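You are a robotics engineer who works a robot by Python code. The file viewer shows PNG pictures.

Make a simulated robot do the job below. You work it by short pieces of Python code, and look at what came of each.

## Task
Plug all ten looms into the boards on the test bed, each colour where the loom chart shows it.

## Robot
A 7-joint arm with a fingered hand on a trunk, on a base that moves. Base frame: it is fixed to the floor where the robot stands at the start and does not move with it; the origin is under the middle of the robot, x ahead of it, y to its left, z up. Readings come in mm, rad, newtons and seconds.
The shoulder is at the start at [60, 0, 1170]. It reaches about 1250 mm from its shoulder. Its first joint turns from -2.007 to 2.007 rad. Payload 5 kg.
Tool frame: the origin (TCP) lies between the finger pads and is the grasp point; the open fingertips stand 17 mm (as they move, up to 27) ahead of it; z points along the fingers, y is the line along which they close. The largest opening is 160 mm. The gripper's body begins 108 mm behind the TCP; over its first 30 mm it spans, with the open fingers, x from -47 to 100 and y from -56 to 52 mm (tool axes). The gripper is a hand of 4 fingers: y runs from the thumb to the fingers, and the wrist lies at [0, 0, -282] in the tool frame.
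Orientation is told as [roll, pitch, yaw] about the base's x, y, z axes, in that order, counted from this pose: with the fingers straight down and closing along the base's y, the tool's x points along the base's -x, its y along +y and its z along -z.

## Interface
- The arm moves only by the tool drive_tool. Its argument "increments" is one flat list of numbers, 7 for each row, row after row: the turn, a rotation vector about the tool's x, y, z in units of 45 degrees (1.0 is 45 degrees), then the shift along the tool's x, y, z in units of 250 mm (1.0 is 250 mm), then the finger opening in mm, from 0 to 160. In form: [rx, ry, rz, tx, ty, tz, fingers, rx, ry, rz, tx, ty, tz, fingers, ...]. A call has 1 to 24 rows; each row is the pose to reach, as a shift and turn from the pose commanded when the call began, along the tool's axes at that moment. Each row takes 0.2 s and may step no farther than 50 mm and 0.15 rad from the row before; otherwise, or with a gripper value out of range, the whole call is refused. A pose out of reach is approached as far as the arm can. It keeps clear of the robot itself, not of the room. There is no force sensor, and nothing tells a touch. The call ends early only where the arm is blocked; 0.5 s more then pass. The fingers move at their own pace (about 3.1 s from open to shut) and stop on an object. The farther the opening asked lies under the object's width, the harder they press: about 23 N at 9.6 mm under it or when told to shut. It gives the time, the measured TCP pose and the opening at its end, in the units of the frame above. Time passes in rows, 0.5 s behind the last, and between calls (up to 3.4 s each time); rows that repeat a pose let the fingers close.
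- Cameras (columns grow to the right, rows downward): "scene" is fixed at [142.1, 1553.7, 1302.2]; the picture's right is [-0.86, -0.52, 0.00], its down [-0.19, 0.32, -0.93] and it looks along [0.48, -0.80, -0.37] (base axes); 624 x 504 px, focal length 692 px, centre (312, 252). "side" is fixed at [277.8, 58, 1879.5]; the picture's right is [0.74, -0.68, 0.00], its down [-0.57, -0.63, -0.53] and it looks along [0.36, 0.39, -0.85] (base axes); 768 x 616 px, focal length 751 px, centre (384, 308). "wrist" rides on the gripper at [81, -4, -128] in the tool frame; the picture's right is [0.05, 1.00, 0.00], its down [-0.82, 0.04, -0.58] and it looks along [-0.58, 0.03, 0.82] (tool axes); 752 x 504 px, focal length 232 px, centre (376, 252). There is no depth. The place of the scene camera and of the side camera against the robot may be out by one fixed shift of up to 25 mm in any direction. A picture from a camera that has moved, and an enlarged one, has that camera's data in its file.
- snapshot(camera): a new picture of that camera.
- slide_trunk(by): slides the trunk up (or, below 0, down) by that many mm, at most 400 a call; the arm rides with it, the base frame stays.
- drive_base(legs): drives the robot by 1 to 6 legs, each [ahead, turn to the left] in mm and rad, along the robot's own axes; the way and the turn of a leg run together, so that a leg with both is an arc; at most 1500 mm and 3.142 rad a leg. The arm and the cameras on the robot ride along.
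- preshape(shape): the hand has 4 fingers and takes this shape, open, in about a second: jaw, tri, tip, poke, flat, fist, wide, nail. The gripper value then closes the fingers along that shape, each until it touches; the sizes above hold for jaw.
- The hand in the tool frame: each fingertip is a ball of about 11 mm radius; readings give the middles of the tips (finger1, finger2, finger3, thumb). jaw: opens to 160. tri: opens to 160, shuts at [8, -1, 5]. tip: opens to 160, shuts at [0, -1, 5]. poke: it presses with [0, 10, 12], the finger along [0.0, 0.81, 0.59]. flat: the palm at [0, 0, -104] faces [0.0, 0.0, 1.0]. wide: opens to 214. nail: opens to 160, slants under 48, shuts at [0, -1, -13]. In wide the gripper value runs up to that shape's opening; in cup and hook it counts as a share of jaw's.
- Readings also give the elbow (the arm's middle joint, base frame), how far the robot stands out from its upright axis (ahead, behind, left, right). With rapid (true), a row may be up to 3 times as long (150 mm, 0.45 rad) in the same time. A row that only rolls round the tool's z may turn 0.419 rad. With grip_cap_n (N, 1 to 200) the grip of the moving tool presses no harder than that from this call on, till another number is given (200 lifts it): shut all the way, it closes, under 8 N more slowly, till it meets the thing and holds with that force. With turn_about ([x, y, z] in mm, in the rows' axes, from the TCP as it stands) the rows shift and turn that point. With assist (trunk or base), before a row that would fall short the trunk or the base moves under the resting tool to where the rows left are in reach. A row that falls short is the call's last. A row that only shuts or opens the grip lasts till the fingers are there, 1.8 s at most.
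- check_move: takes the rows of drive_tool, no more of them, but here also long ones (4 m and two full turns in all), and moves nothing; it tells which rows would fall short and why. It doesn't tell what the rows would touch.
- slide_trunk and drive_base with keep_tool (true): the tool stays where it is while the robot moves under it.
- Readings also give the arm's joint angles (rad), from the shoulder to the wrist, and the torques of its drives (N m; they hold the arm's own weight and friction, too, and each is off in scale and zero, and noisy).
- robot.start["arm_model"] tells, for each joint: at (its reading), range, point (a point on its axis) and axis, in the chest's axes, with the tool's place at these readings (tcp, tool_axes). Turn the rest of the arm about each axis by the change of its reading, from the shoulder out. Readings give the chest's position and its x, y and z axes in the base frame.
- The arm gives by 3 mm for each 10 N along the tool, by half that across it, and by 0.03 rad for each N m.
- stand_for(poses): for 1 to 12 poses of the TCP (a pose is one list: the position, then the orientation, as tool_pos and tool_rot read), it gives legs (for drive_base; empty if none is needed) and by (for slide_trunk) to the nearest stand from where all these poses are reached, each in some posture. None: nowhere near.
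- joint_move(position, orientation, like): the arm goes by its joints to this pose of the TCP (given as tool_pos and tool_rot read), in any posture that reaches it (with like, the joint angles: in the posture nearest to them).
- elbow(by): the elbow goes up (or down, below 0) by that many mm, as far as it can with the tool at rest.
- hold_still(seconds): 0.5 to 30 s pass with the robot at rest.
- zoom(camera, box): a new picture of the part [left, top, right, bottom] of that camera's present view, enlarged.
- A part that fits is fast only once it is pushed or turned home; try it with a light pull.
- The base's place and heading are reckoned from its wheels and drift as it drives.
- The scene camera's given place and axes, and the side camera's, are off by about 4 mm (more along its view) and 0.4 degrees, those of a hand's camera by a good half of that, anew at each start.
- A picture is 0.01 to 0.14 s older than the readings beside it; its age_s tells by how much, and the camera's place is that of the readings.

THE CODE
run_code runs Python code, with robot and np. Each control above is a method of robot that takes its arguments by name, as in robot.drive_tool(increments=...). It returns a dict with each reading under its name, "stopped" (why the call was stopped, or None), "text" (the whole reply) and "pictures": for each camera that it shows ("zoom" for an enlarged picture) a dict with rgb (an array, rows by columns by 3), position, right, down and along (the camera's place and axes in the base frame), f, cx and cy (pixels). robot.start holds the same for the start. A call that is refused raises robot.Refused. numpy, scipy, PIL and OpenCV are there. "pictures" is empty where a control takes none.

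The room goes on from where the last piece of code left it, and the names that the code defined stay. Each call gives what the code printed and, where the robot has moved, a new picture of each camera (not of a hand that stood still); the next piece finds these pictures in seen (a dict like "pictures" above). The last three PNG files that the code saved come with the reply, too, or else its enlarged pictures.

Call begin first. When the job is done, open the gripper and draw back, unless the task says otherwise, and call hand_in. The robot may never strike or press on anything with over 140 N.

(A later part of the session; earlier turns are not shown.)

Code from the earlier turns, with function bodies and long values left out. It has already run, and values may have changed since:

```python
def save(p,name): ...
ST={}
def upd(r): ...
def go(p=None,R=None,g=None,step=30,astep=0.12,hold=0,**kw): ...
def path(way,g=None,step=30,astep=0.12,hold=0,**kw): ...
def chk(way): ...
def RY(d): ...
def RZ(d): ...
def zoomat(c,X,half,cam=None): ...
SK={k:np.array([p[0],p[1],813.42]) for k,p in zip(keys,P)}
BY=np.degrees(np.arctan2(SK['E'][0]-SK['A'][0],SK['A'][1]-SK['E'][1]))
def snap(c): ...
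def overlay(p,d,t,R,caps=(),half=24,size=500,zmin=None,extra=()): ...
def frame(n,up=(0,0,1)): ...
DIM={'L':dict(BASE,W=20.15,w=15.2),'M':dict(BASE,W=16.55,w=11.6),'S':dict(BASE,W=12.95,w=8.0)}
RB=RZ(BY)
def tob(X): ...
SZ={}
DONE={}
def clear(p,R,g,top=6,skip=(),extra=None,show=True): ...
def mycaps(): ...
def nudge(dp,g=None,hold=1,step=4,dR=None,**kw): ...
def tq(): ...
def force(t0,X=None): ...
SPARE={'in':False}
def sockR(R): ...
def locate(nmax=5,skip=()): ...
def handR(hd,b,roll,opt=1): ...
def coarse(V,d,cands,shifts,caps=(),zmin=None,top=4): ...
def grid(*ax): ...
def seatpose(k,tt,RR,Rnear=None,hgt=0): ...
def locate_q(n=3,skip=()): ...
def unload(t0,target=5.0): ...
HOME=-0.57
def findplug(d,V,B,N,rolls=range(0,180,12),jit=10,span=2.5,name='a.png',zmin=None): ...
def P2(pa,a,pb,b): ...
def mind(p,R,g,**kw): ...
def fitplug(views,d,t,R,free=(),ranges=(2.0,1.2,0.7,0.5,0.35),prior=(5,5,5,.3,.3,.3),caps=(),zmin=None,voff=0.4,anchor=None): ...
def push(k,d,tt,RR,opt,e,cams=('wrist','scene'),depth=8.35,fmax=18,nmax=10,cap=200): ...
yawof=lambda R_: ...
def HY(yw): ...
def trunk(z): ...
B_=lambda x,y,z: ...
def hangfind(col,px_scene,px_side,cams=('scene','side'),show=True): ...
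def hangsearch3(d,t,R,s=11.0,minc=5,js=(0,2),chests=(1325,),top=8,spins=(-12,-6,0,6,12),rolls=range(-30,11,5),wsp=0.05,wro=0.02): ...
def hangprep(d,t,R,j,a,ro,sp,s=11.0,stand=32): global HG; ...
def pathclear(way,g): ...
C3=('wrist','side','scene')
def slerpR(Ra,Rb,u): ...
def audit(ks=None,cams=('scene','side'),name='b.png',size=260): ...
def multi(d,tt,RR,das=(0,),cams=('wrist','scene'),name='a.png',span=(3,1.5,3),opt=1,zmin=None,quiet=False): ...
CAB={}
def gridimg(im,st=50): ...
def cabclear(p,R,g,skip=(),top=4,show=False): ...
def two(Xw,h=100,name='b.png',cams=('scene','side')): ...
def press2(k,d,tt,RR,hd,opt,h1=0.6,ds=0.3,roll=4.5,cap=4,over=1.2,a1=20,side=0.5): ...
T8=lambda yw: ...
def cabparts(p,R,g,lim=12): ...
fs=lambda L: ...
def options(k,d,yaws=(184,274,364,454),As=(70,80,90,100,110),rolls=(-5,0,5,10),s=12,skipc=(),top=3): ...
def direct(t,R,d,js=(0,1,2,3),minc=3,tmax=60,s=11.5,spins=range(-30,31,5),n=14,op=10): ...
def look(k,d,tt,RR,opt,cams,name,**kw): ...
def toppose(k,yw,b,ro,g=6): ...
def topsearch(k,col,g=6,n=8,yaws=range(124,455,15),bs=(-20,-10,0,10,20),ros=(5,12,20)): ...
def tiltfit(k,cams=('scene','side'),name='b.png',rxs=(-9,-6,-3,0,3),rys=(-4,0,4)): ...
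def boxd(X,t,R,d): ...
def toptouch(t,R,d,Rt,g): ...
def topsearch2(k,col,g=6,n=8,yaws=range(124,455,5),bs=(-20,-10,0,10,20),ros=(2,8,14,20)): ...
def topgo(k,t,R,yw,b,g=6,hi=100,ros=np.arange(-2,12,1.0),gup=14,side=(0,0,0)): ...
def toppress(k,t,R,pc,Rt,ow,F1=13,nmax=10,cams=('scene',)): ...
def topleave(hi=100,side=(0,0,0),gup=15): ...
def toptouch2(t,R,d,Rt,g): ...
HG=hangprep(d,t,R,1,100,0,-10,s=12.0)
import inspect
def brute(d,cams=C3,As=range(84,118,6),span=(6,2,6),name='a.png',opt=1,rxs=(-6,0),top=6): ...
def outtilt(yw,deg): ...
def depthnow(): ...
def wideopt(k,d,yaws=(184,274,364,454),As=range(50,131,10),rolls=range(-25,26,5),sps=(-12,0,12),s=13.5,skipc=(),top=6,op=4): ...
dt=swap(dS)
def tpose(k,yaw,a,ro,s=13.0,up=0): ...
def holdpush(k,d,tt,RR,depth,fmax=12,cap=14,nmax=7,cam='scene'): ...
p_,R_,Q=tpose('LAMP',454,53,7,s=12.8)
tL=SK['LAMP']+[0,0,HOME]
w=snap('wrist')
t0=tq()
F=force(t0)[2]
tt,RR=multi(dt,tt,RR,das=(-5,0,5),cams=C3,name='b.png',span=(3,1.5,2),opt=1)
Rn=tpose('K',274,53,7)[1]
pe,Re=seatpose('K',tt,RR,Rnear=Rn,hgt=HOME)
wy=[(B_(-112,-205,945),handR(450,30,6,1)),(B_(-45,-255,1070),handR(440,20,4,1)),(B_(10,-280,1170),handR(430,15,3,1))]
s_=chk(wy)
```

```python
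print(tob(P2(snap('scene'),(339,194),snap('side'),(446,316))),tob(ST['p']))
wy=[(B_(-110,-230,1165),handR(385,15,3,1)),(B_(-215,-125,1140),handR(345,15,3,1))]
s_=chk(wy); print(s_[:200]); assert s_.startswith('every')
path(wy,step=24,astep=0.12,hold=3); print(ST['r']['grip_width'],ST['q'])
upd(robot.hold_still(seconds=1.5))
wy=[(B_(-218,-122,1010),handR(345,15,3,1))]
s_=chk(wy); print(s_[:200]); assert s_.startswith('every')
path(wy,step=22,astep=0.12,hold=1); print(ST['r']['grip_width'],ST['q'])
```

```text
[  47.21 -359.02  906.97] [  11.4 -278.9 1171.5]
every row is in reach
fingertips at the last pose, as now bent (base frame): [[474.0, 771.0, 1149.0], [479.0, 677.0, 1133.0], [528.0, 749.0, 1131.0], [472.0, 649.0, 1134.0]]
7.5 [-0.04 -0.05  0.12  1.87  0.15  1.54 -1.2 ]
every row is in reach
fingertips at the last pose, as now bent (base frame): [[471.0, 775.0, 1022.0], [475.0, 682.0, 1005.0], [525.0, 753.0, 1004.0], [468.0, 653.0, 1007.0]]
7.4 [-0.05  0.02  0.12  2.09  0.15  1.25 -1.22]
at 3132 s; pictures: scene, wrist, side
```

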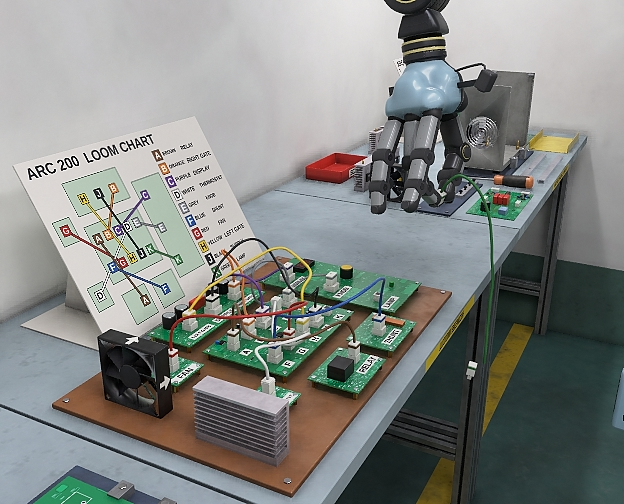

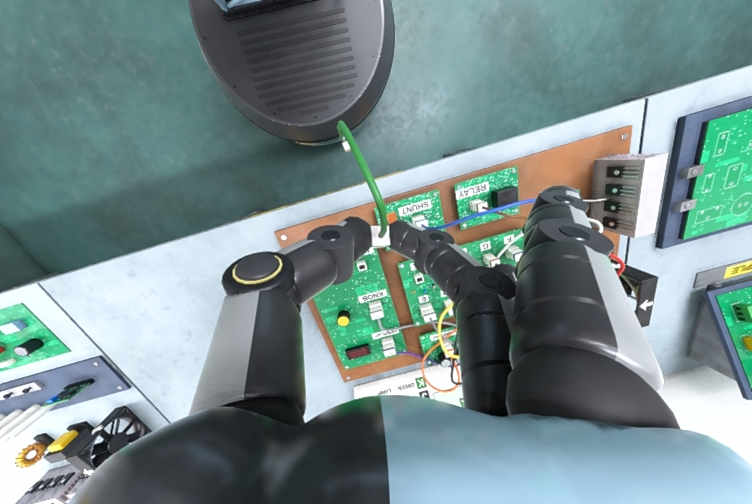

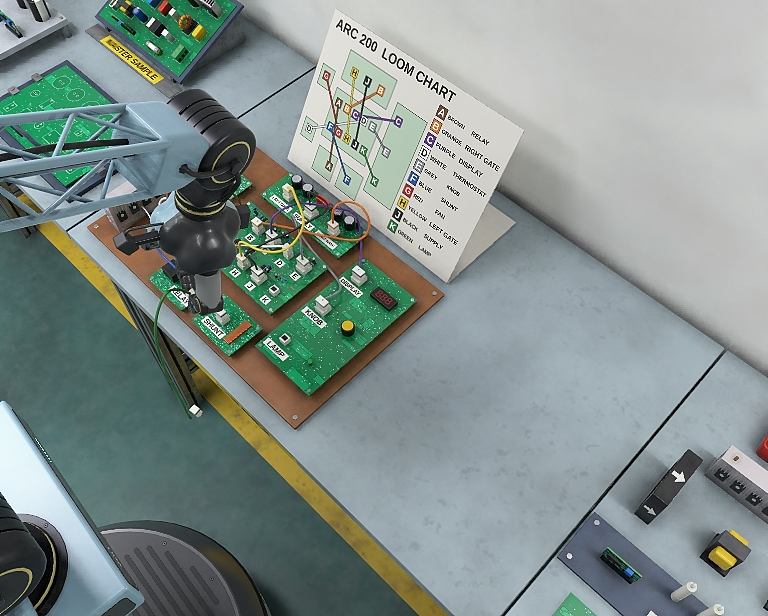

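```python
wy=[(B_(-200,-135,965),handR(328,20,4,1)),(B_(-150,-150,930),handR(302,29,6,1)),(B_(-100,-145,918),handR(282,35,8,1)),(pe+RB@[0,-48,82],Re)]
prev=(ST['p'],ST['R'])
for pp,Rr in wy:
    for u in (0.5,1):
        p1,R1=prev[0]+(pp-prev[0])*u,slerpR(prev[1],Rr,u); print(tob(p1).round(0),mind(p1,R1,7.3),cabclear(p1,R1,7.3)[0])
    prev=(pp,Rr)
s_=chk(wy+[(pe+RB@[0,-9,19],Re),(pe,Re)]); print(s_[:200]); assert s_.startswith('every')
path(wy,step=16,astep=0.1,hold=2); print(ST['r']['grip_width'],ST['q'])
locate_q(); tt,RR=brute(dt,cams=('wrist','scene'),As=range(41,62,4),span=(3,2,3),rxs=(-9,-4),name='a.png')
```

```text
[-210. -129.  988.] (137.8, 'pSHUNT', 'spn-30') (68.9, 'blue', 'spn30', (-186, -1, 918))
[-200. -135.  965.] (120.2, 'pSHUNT', 'spn-30') (56.4, 'blue', 'spn30', (-185, -7, 916))
[-175. -142.  947.] (104.8, 'pJ', 'spn-30') (63.8, 'yellow', 'spn-30', (-45, -60, 880))
[-150. -150.  930.] (84.9, 'pKNOB', 'spn-30') (49.7, 'yellow', 'spn-30', (-26, -77, 884))
[-125. -147.  924.] (76.2, 'pKNOB', 'sp-30') (47.3, 'yellow', 'spn-30', (-9, -81, 890))
[-100. -145.  918.] (73.4, 'pKNOB', 'sp-30') (40.9, 'yellow', 'spn30', (1, -80, 895))
[ -84. -138.  914.] (63.8, 'pDISPLAY', 'spn-30') (39.3, 'yellow', 'spn30', (8, -77, 897))
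[ -68. -131.  909.] (53.5, 'pDISPLAY', 'spn-30') (36.7, 'black', 'spn30', (46, -76, 900))
every row is in reach
fingertips at the last pose, as now bent (base frame): [[723.0, 739.0, 853.0], [635.0, 721.0, 824.0], [717.0, 693.0, 814.0], [606.0, 721.0, 824.0]]
7.3 [ 0.07  0.29 -0.03  2.11  0.87  0.93 -0.72]
[np.float64(0.8), np.float64(0.77), np.float64(0.77), np.float64(0.74), np.float64(0.7), np.float64(0.68)]
bed [ -67.72 -129.18  893.97] n [-0.03 -0.04 -1.  ] [0.74, 0.75] a=50.8 pinch [-11.84   0.16   0.3 ] y [-0.11  0.99  0.12] OF [array([ 0.1,  0.4, -0.1]), array([-0., -0., -0.])]
at 3139 s; pictures: scene, wrist, side, a.png
```

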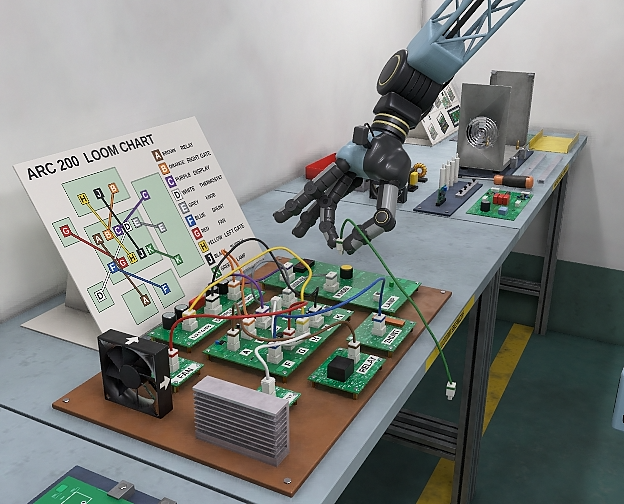

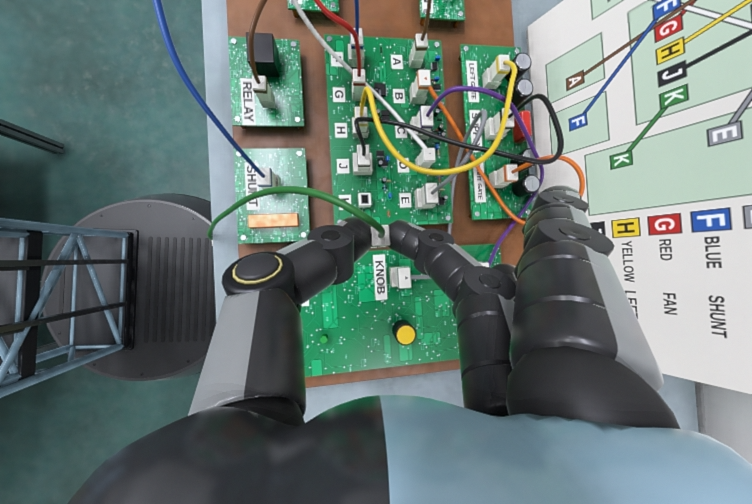

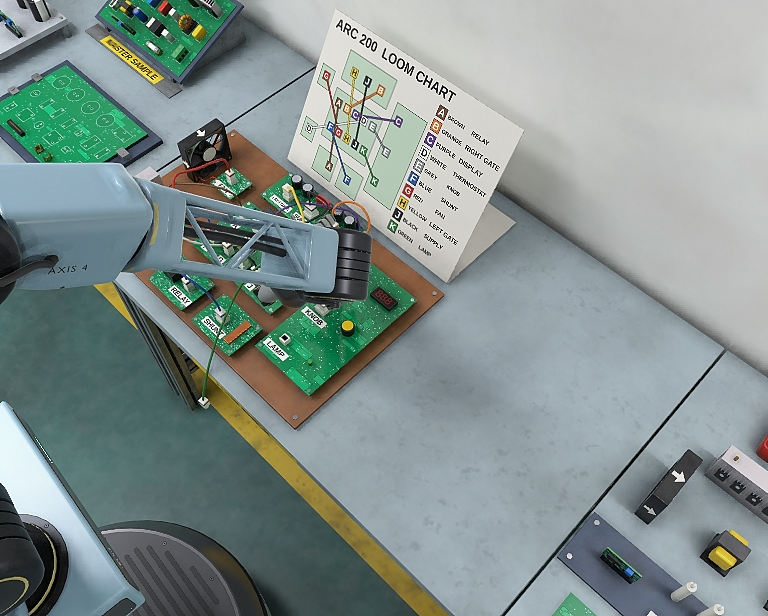

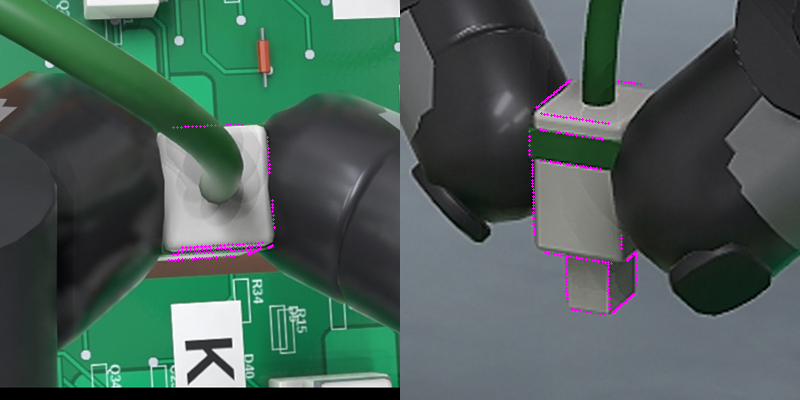

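```python
pe,Re=seatpose('K',tt,RR,hgt=HOME); SPARE['in']=True
print(clear(pe,Re,7.3,skip=('sK',),show=False)[:4],cabparts(pe,Re,7.3,lim=5))
wy=[(pe+RB@np.array(o,float),Re) for o in ((0,-36,58),(0,-22,36),(0,-9,20))]
for pp,Rr in wy: print(mind(pp,Rr,7.3),cabclear(pp,Rr,7.3)[0])
path(wy,step=9,astep=0.06,hold=2)
tt,RR,e,rv=look('K',dt,tt,RR,1,('wrist','scene'),'a.png',span=(2,1.5,2),das=(-3,0,3))
```

```text
[(3.4, 'mainb', 'spn-30'), (4.5, 'mainb', 'sp-30'), (5.2, 'mainb', 'tnail'), (7.8, 'mid', 'fnail')] [(0.4, 'grey', 'sp30', (6, -72, 869)), (1.2, 'grey', 'sp-30', (27, -116, 804)), (3.8, 'yellow', 'spp30', (-1, -81, 894)), (3.9, 'yellow', 'sp30', (1, -80, 895)), (4.9, 'grey', 'spn-30', (27, -113, 803))]
(33.4, 'pDISPLAY', 'spn-30') (18.5, 'black', 'spn30', (44, -75, 900))
(23.8, 'pDISPLAY', 'spn-30') (9.4, 'black', 'sp30', (33, -70, 896))
(18.1, 'sK', 'tnail') (4.0, 'yellow', 'sp30', (6, -78, 896))
nose [-1.32 -7.6  11.93] turn [ 0.5 -0.2 -1.5] [0.61, 0.86] a 51 s 10.5 h 0.3 g 7.3 fix 0
at 3142 s; pictures: scene, wrist, side, a.png
```

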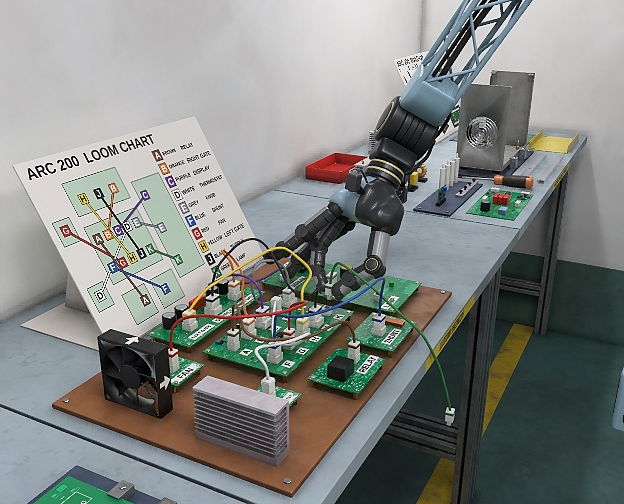

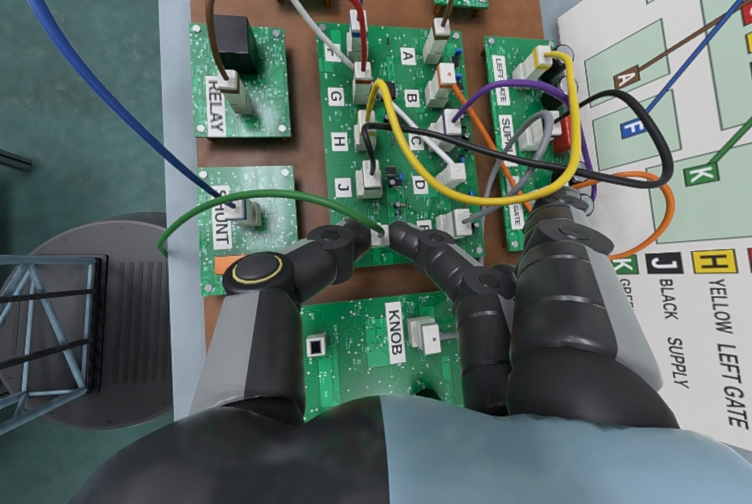

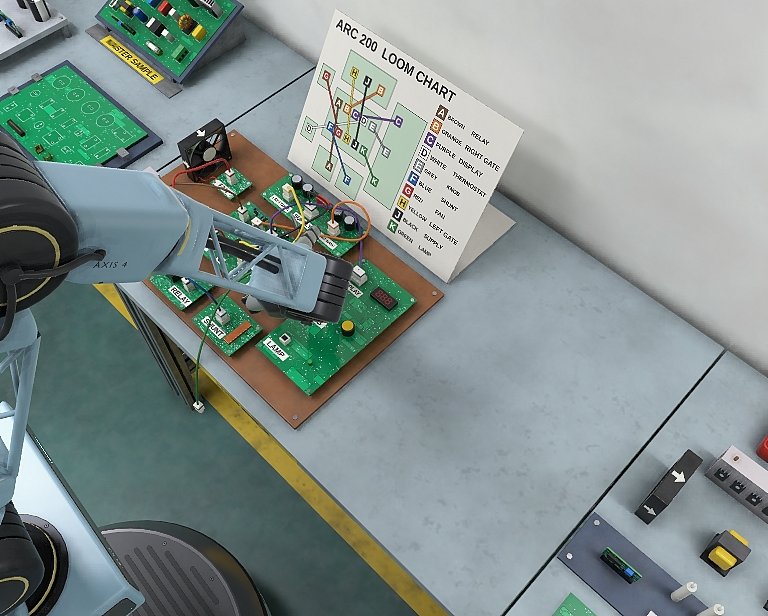

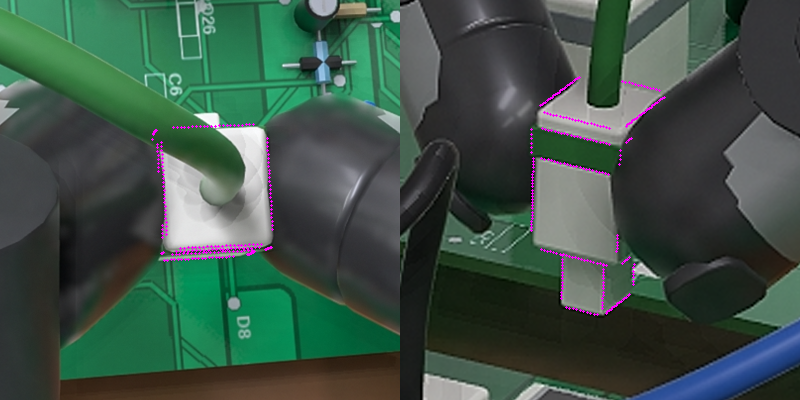

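```python
src=inspect.getsource(locate).replace("if any(hit_caps(","if k not in FORCE and any(hit_caps(")
FORCE={'LAMP'}; exec(src)
locate(3,skip=('K',))
tt,RR,e,rv=look('K',dt,tt,RR,1,('wrist','scene'),'a.png',span=(1.5,1.5,1.5),das=(0,))
t_,R_=ST['plug']; dR=sockR(R_)@R_.T; c=t_+R_[:,0]*dt['l']
go(SK['K']+[0,0,3.0]+dR@(ST['p']-c),dR@ST['R'],step=4,astep=0.05,hold=2)
tt,RR,e,rv=look('K',dt,tt,RR,1,('wrist','scene'),'a.png',span=(1.5,1.5,1.5),das=(0,))
```

```text
locate ['LAMP'] [-0.23 -1.02  0.18] res 0.00
nose [-1.05 -8.26 11.67] turn [ 0.6 -0.1 -1.6] [0.68, 0.85] a 51 s 10.8 h 0.3 g 7.3 fix 1
nose [0.23 0.36 2.68] turn [ 0.1 -0.7  0.4] [0.67, 0.92] a 51 s 11.3 h 0.4 g 7.3 fix 0
at 3143 s; pictures: scene, wrist, side, a.png
```

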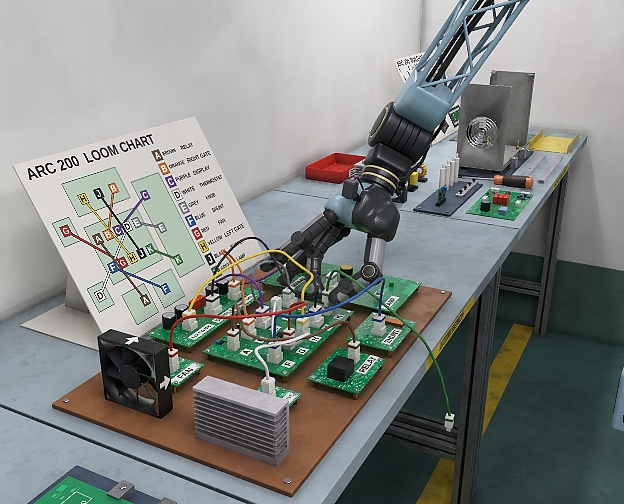

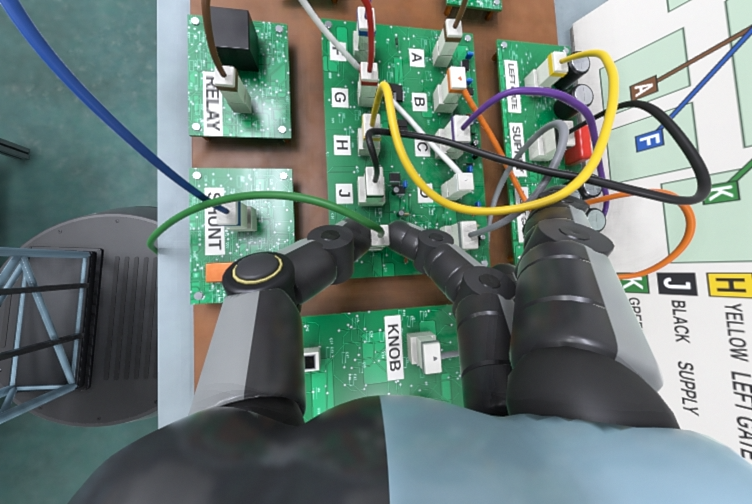

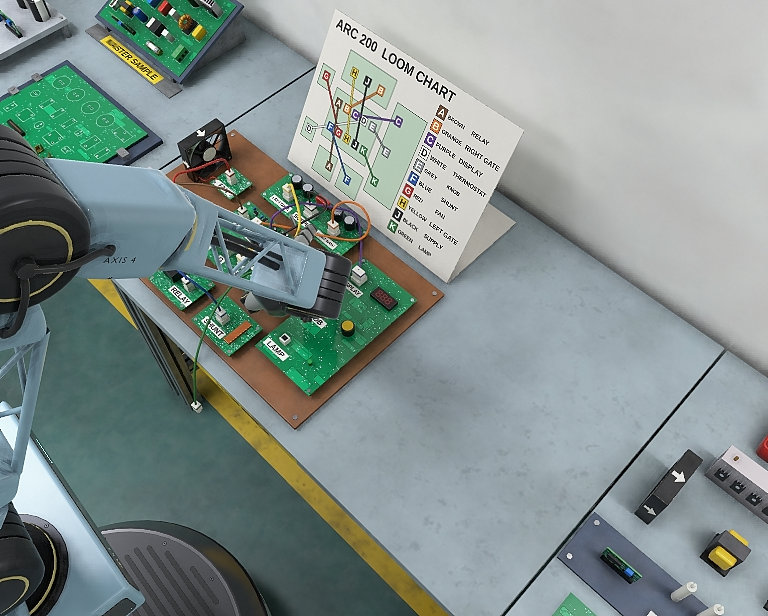

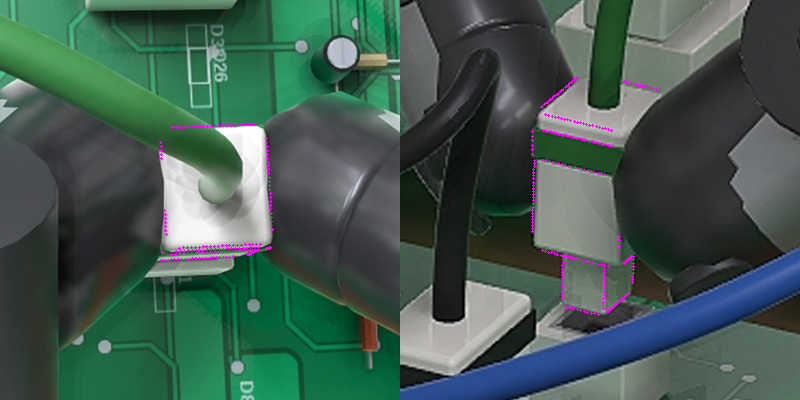

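```python
Q0=sockR(frame(RZ(180+BY)[:,0])@RY(90))
def plugfix(ks):
    out=[]; ims=[]
    for kk in ks:
        d_=DIM[SZ[kk]]; t_=SK[kk]+[0,0,-0.3]; V=[zoomat('wrist',t_+[0,0,10],26)]; caps=mycaps()
        st=coarse(V,d_,[(t_,Q0)],grid((2,0.4),(2,0.4),(0.01,0.01)),caps,813.7,top=1)
        _,t2,R2,q=fitplug(V,d_,st[0][1],Q0,ranges=(0.8,0.5,0.35),caps=caps,prior=(0.05,2,2,.02,.002,.002),zmin=813.7)
        print(kk,(t2-t_)@RB,q); out.append((t2-t_)@RB); ims.append(overlay(V[0],d_,t2,R2,size=330,half=18,caps=caps,zmin=813.7))
    save(np.hstack(ims),'b.png'); return out
o=plugfix(['J','SHUNT','KNOB','RELAY'])
w=snap('wrist'); t_=w['tp']+w['tR']@tt; print('nose by wrist alone',(t_+(w['tR']@RR)[:,0]*dt['l']-SK['K'])@RB, 'OF',ST['OF'][0]@RB)
```

```text
J [ 1.03  0.27 -0.02] [0.73]
SHUNT [0.76 0.41 0.01] [0.73]
KNOB [0.63 0.04 0.01] [0.72]
RELAY [0.75 0.44 0.01] [0.78]
nose by wrist alone [0.84 0.68 2.7 ] OF [-0.  0.  0.]
at 3144 s; pictures: b.png
```

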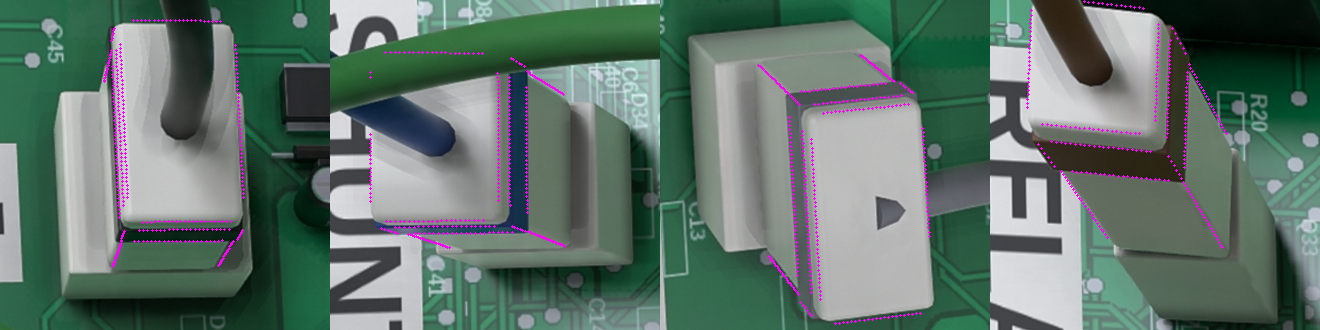

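```python
nudge(RB@[-0.1,-0.3,-1.0],step=2,hold=2)
tt,RR,e,rv=look('K',dt,tt,RR,1,('wrist','scene'),'a.png',span=(1,1,1),das=(0,))
tt,RR,e=push('K',dt,tt,RR,1,e,cams=('wrist','scene'),depth=8.2,fmax=14,nmax=7,cap=18)
```

```text
nose [ 0.54 -0.31  1.42] turn [ 1.2 -0.1 -0.2] [0.57, 0.8] a 52 s 11.7 h 0.5 g 7.3 fix 0
nose [-0.09  0.13 -0.9 ] turn [ 3.3 -0.3  0.7] [0.86, 0.7] a 54 s 12.3 h 0.5 g 7.3 fix 0
    F [1. 1. 0.] cmd 3.0
nose [-0.26  1.21 -5.62] turn [ 3.3 -1.2  1. ] [0.81, 0.47] a 54 s 13.2 h 0.5 g 7.4 fix 0
    F [1. 1. 3.] cmd 5.2
nose [ 0.07  0.64 -7.08] turn [ 3.2 -1.2  1.3] [0.79, 0.49] a 54 s 13.5 h 0.5 g 7.3 fix 0
    F [0. 0. 7.] cmd 8.2
nose [ 0.31 -0.69 -6.56] turn [ 2.9 -0.3  0.6] [0.55, 0.83] a 54 s 11.2 h -0.6 g 7.4 fix 0
    F [1. 1. 7.] cmd 11.2
nose [ 0.3  -0.58 -8.76] turn [ 0.8 -0.3  0.7] [0.62, 0.98] a 52 s 10.3 h 0.3 g 7.4 fix 0
    F [2. 1. 7.] cmd 14.2
at 3149 s; pictures: scene, wrist, side, a.png, b.png
```

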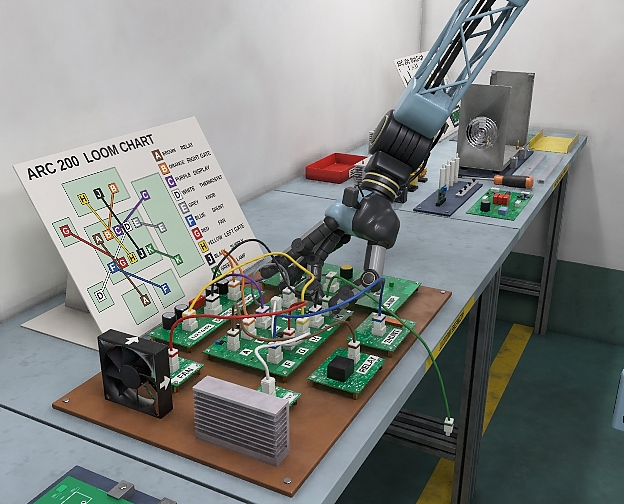

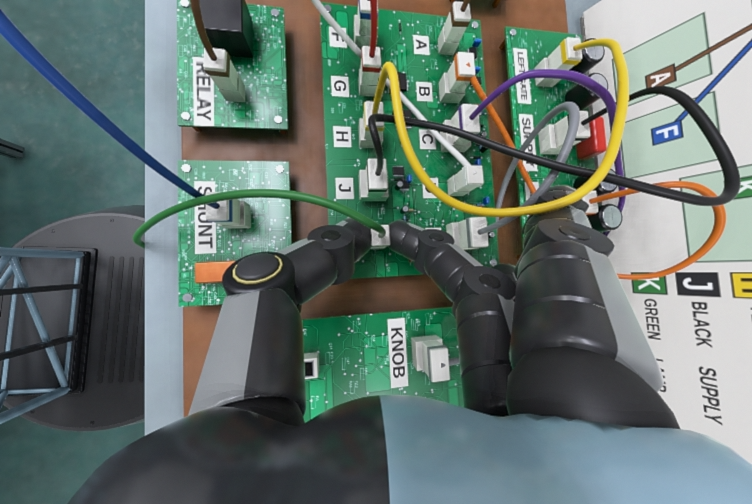

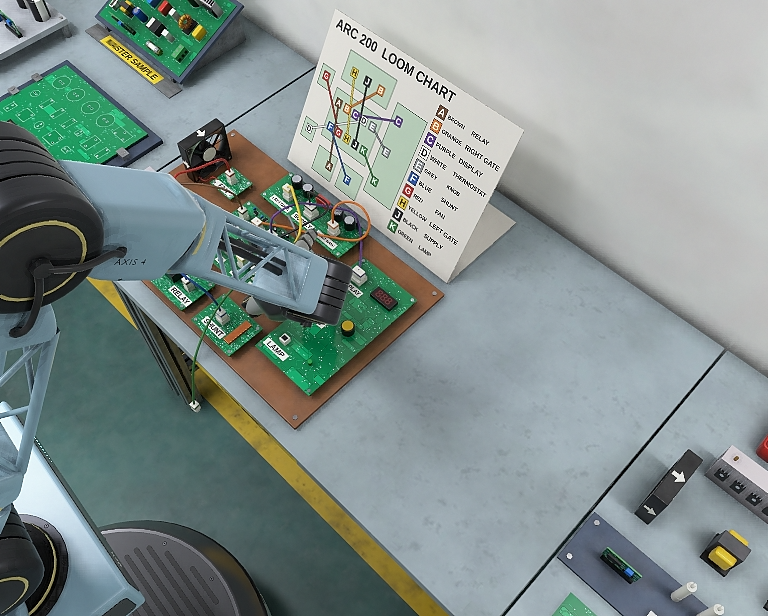

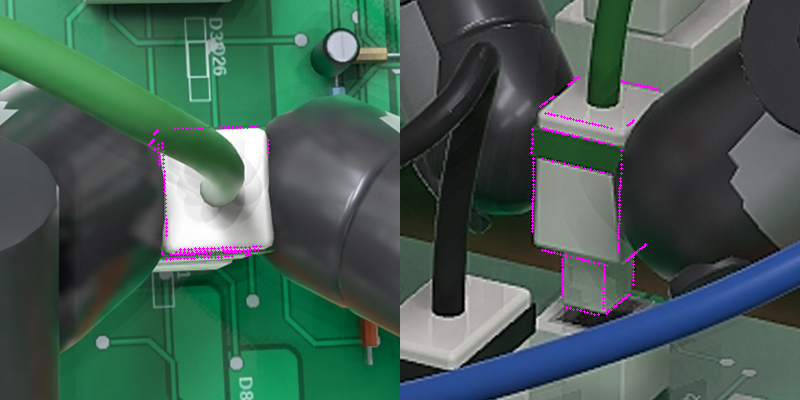

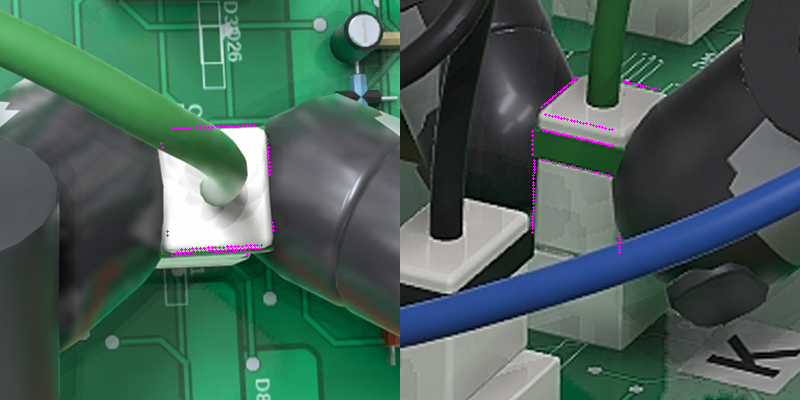

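```python
nudge([0,0,-1.6],step=1.5,hold=2); print('press',(force(ST['t0'])@RB).round(0))
tt,RR,e,rv=look('K',dt,tt,RR,1,('wrist','scene'),'a.png',span=(1,1,1),das=(0,))
print('unload',unload(ST['t0'],target=3).round(0))
P0=ST['p'].copy(); Rr=ST['R']; SPARE['in']=False
for o in ((0,0,0),(0,-5,4),(0,-14,10),(0,-28,22),(0,-45,42),(0,-70,70)):
    pp=P0+RB@np.array(o,float); print(o,clear(pp,Rr,18,skip=('sK',),show=False)[:2],cabparts(pp,Rr,18,lim=10))
SPARE['in']=True
```

```text
press [ 1.  1. 12.]
nose [-0.07  0.16 -8.68] turn [1.4 0.3 0.9] [0.6, 0.97] a 52 s 10.8 h 0.4 g 7.6 fix 0
unload [ 1. -0.  5.]
(0, 0, 0) [(3.4, 'mainb', 'tnail'), (6.9, 'mid', 'fnail')] []
(0, -5, 4) [(7.4, 'mainb', 'tnail'), (11.0, 'pDISPLAY', 'sp-30')] []
(0, -14, 10) [(7.8, 'pDISPLAY', 'sp-30'), (13.4, 'mainb', 'tnail')] []
(0, -28, 22) [(14.7, 'pDISPLAY', 'sp-30'), (25.4, 'mainb', 'tnail')] []
(0, -45, 42) [(34.7, 'pDISPLAY', 'sp-30'), (35.6, 'pKNOB', 'ftip')] []
(0, -70, 70) [(51.1, 'pKNOB', 'fnail'), (53.8, 'pKNOB', 'ftip')] []
at 3150 s; pictures: scene, wrist, side, a.png
```

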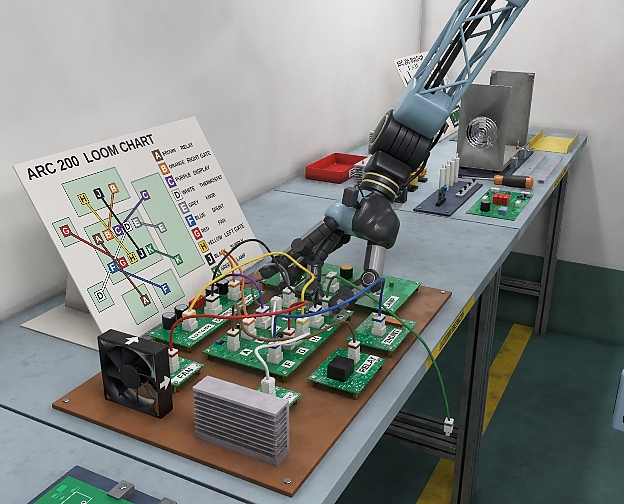

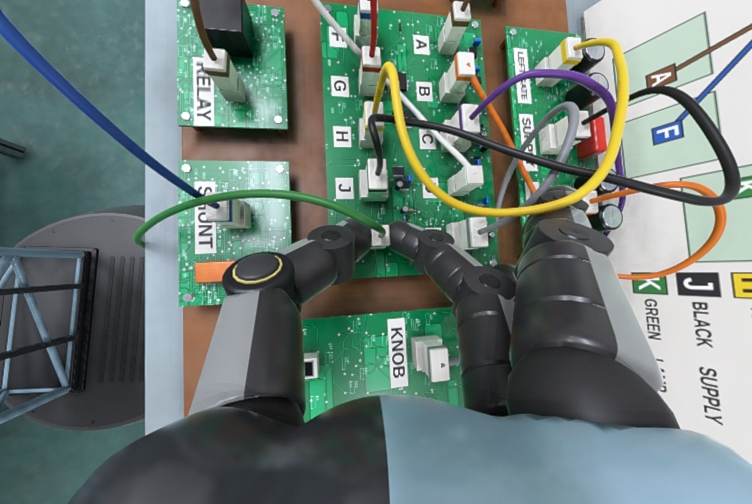

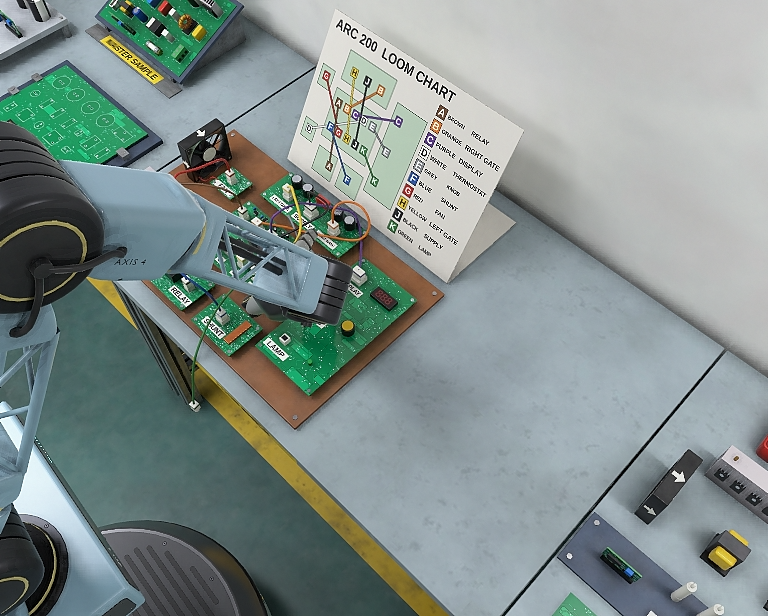

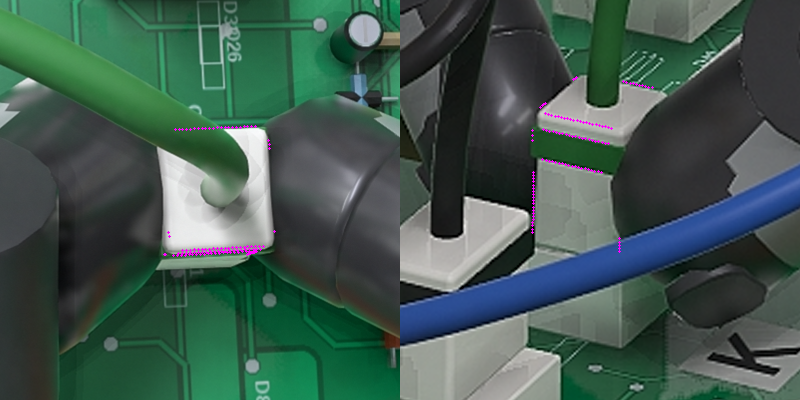

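```python
nudge([0,0,0],g=18,hold=3,grip_cap_n=200); SPARE['in']=False
path([(P0+RB@np.array(o,float),Rr) for o in ((0,-4,5),(0,-12,14),(0,-24,26))],step=4,hold=2)
DONE['K']='green'
```

```text
at 3155 s; pictures: scene, wrist, side
```

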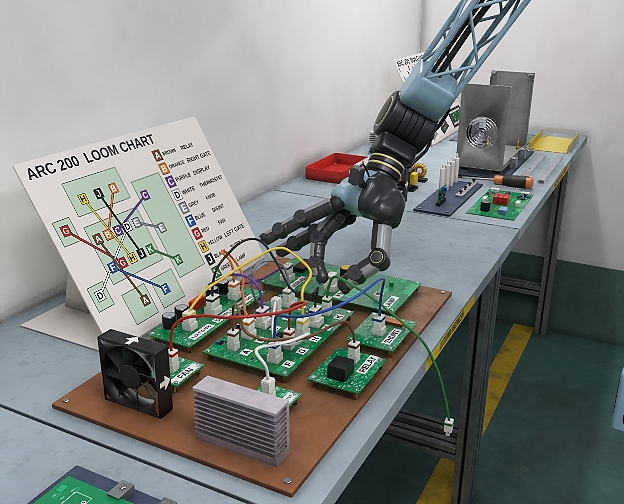

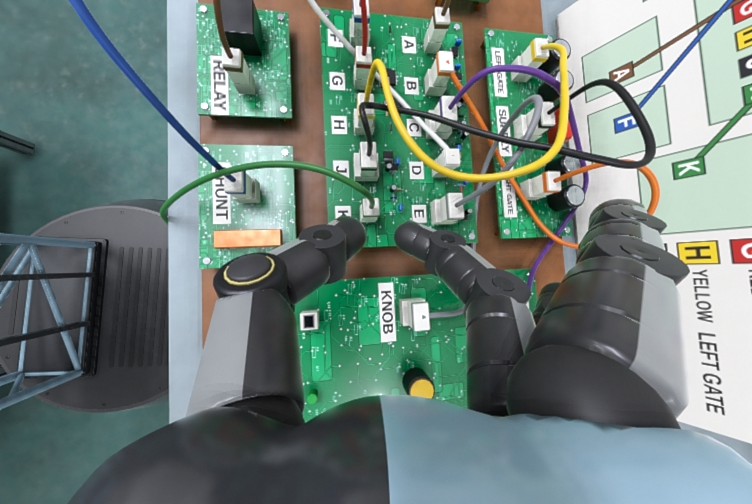

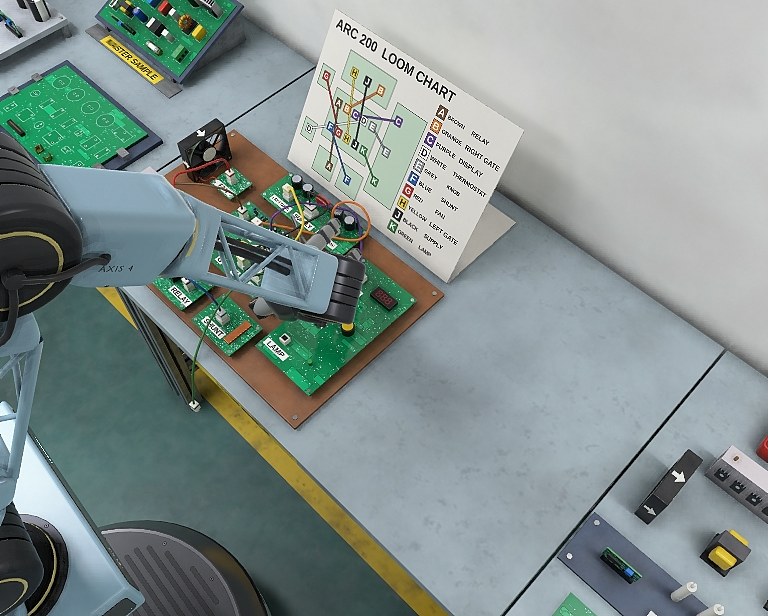

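```python
wy=[(P0+RB@np.array((0,-48,55.)),Rr),(B_(-80,-190,940),handR(274,18,4,1)),(B_(-110,-280,985),HY(260))]
s_=chk(wy); print(s_[:60],pathclear(wy,18)); assert s_.startswith('every')
path(wy,step=18,astep=0.1,hold=1); print(ST['q'])
o=audit(['K','J','E','H','KNOB','DISPLAY'],('side','scene'),name='a.png')
d=DIM['S']
X,V=hangfind('green',(448,427),(195,406))
```

```text
every row is in reach
fingertips at the last pose, as now be (25.5, 'pK', 'tnail')
[-0.11  0.1  -0.19  2.02  0.01  0.97  0.09]
K        green   [-0.22  0.06 -0.38] [ 0.2 -0.3  0.4] [0.75, 0.86]
J        black   [-0.16  0.26 -0.25] [ 0.3 -0.3  0.3] [0.63, 0.61]
E        grey    [ 0.07 -0.02 -0.32] [-0.3 -0.4 -0.3] [0.19, 0.76]
H        yellow  [-0.04  0.29 -0.4 ] [ 0.  -0.5 -0.4] [0.76, 0.82]
KNOB     grey    [ 0.03  0.01 -0.3 ] [-0.4 -0.7 -0.1] [0.44, 0.7]
DISPLAY  purple  [-0.47  0.18 -0.12] [0.1 0.2 0.6] [0.05, 0.73]
[-275.34  -78.06  662.21]
at 3158 s; pictures: scene, wrist, side, a.png, b.png
```

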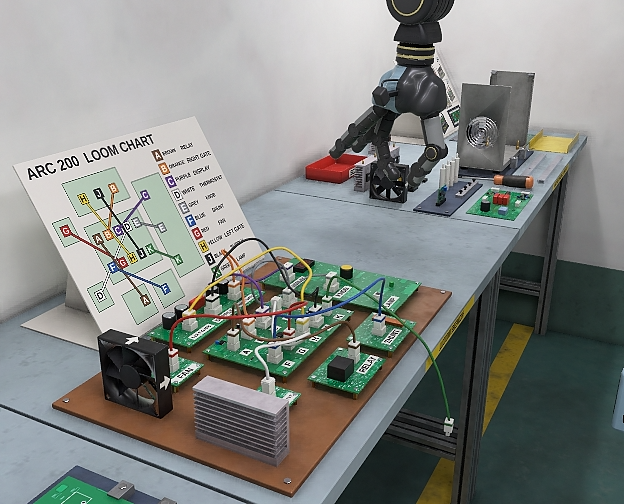

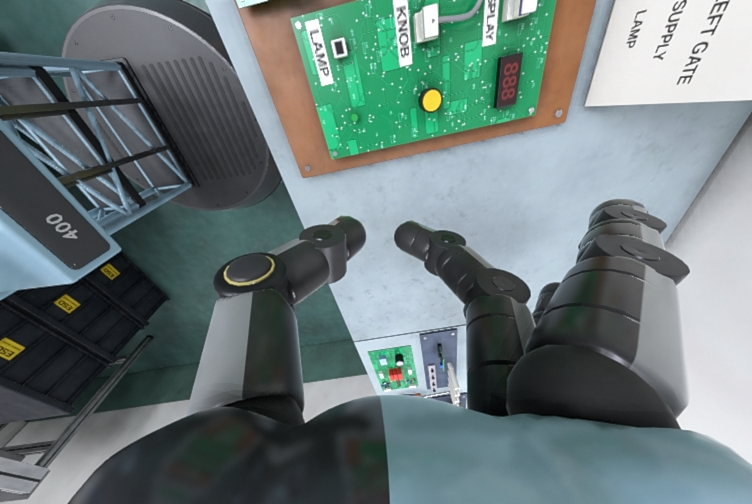

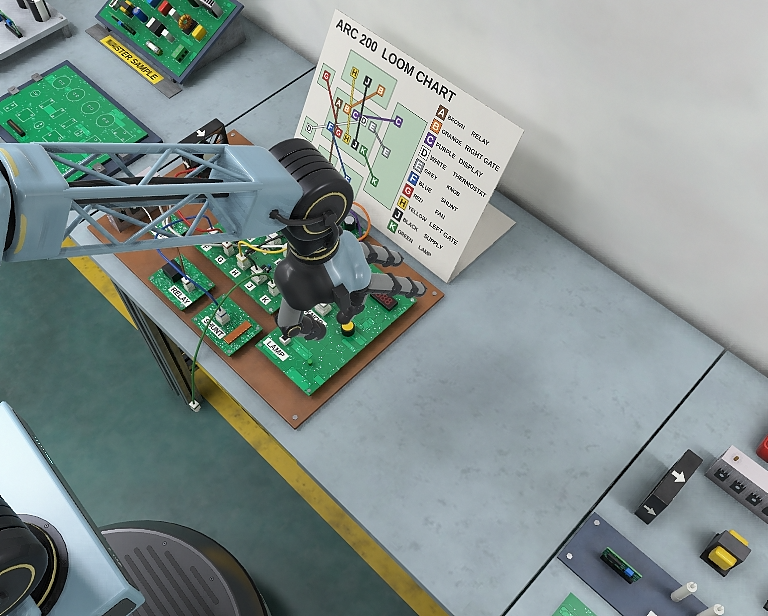

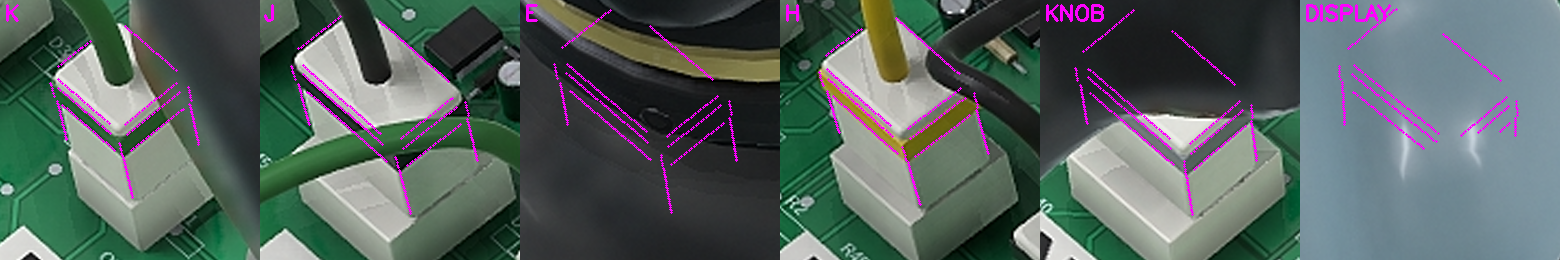

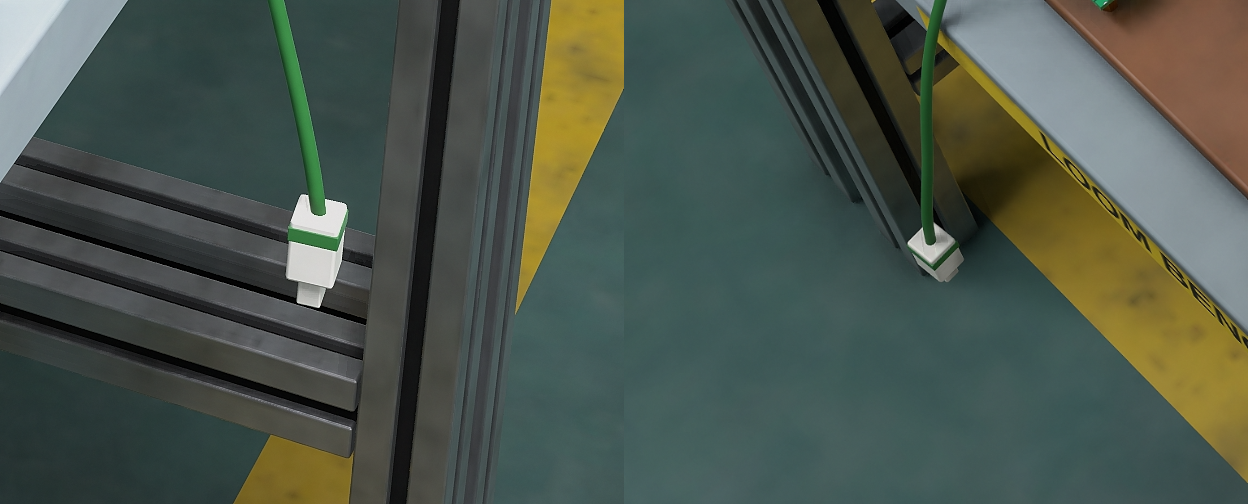

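```python
t,R=findplug(d,V,X+[-1,0,10],X+[1,0,-14],jit=8,span=3); print((R.T@RB).round(2))
wv=R[:,1]@RB; print('W axis (bed)',np.degrees(np.arctan2(wv[1],wv[0]))%180)
print('direct'); res=direct(t,R,d,js=(0,1,2,3),minc=4,tmax=50,s=12,spins=range(-20,21,5),n=8)
print('outer'); o1=hangsearch3(d,t,R,s=12,js=(0,1,2,3),top=6,spins=(-18,-12,-6,0,6,12,18))
```

```text
bed [-275.89  -79.27  655.94] heading -158 slant 90 roll 13 [0.77, 0.75]
[[-0.01 -0.   -1.  ]
 [ 0.09 -1.    0.  ]
 [-1.   -0.09  0.01]]
W axis (bed) 95.28273605803429
direct
173
(0, 0, 0, 70, 20, 189, (6.4, 'table', 'spp30'), (5.6, 'table', 'spp30')) (59.3, 'blue', 'cam') 0.0 [-0.85, 1.47, -0.2, 2.28, 0.08, -0.84, 2.21]
(0, 0, -5, 70, 20, 189, (4.3, 'table', 'spp30'), (5.6, 'table', 'spp30')) (60.0, 'blue', 'cam') 0.0 [-0.78, 1.48, -0.2, 2.29, -0.04, -0.93, 2.21]
(0, 0, 0, 65, 25, 189, (11.4, 'table', 'sp30'), (10.9, 'table', 'spp30')) (74.3, 'blue', 'cam') 0.0 [-0.91, 1.52, -0.2, 2.29, 0.16, -0.95, 2.23]
(0, 0, 5, 70, 21, 189, (6.5, 'table', 'sp30'), (7.1, 'table', 'spp30')) (60.6, 'blue', 'cam') 0.0 [-0.92, 1.46, -0.2, 2.26, 0.2, -0.75, 2.19]
(0, 0, -10, 70, 21, 189, (4.3, 'table', 'spp30'), (5.4, 'table', 'spp30')) (62.6, 'blue', 'cam') 0.0 [-0.69, 1.49, -0.2, 2.3, -0.15, -1.01, 2.2]
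(0, 0, -5, 65, 25, 189, (9.7, 'table', 'spp30'), (10.3, 'table', 'spp30')) (75.1, 'blue', 'cam') 0.0 [-0.83, 1.53, -0.2, 2.3, 0.05, -1.05, 2.22]
(0, 0, 5, 65, 26, 189, (11.1, 'table', 'sp30'), (13.3, 'table', 'sp30')) (75.0, 'blue', 'cam') 0.0 [-0.98, 1.51, -0.2, 2.27, 0.28, -0.85, 2.21]
(0, 0, 10, 70, 23, 189, (6.0, 'table', 'sp30'), (8.6, 'table', 'sp30')) (63.7, 'blue', 'cam') 0.0 [-0.99, 1.46, -0.2, 2.23, 0.34, -0.65, 2.13]
outer
(8.8, 2, 'w', 95, -10, -6, 'yaw 375 tilt 8', (6.5, 'table', 'palm-25')) [(1325, [-0.77, 1.37, -0.2, 2.2, -0.11, -0.44, -1.0])]
(10.0, 2, 'w', 100, 0, 0, 'yaw 369 tilt 10', (9.4, 'table', 'spp-30')) [(1325, [-0.68, 1.41, -0.2, 2.25, -0.25, -0.7, -0.87])]
(10.5, 2, 'w', 100, -5, 0, 'yaw 369 tilt 10', (9.2, 'table', 'spp-30')) [(1325, [-0.75, 1.4, -0.2, 2.24, -0.13, -0.62, -0.9])]
(10.5, 2, 'w', 100, 5, 0, 'yaw 369 tilt 12', (6.4, 'table', 'palm-25')) [(1325, [-0.6, 1.41, -0.2, 2.25, -0.37, -0.77, -0.86])]
(11.3, 2, 'w', 95, -15, -6, 'yaw 375 tilt 13', (7.0, 'table', 'palm-25')) [(1325, [-0.84, 1.38, -0.2, 2.18, 0.07, -0.37, -1.11])]
(11.8, 2, 'w', 100, 0, -6, 'yaw 375 tilt 10', (7.3, 'table', 'palm-25')) [(1325, [-0.66, 1.4, -0.2, 2.25, -0.28, -0.71, -0.97])]
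at 3158 s; pictures: a.png
```

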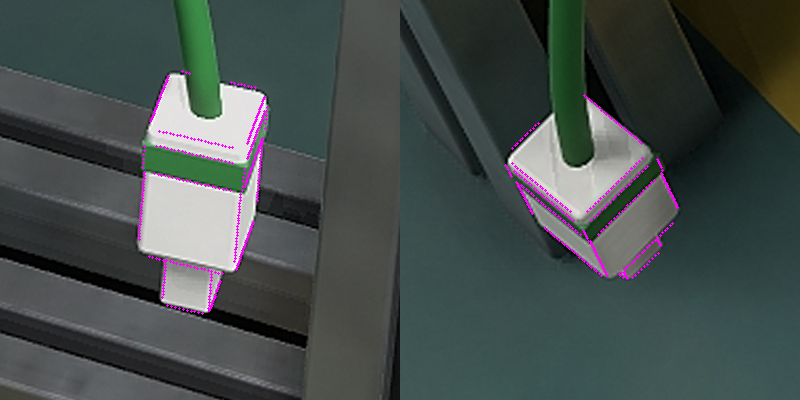

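```python
hangprep(d,t,R,0,66,2,0,s=12.0)
Rt,s=HG['Rt'],HG['s']; p=HG['p']; back=-RB[:,0]; HG['back']=back
wy=[(B_(-150,-260,940),HY(189))]
s_=chk(wy); print(s_[:30]); assert s_.startswith('every'); path(wy,g=25,step=25,astep=0.14)
trunk(1130); trunk(1330)
wy=[(B_(-250,-240,880),outtilt(189,4)),(B_(-325,-180,800),outtilt(189,10)),(B_(-338,-105,735),slerpR(HY(189),Rt,0.75)),(p+back*55+[0,0,20],Rt),(p+back*34,Rt)]
s_=chk(wy); m=pathclear(wy,25); print(s_[:330],m)
```

```text
[(10.4, 'table', 'sp30'), (12.9, 'table', 'spp30')]
back [-1.   -0.09  0.  ] yaw 189.01423515129102
every row is in reach
fingerti
trunk None 1129.4 [-0.2   0.32 -0.25  2.27  0.07  0.55  1.32]
trunk None 1328.9 [-0.07  0.73 -0.1   2.27  0.16  0.14  1.25]
would fall short: row 2 (row 2: joint 4 at its end (1 is at the shoulder); short by 11.0 mm and 0.017 rad; another posture of the arm reaches the last pose; with assist the robot looks for a place from which the rows are in reach)
fingertips at the last pose, as now bent (base frame): [[413.0, 587.0, 709.0], [382.0, 683.0, 670.0 (40.3, 'table', 'sp30')
at 3167 s; pictures: scene, wrist, side
```

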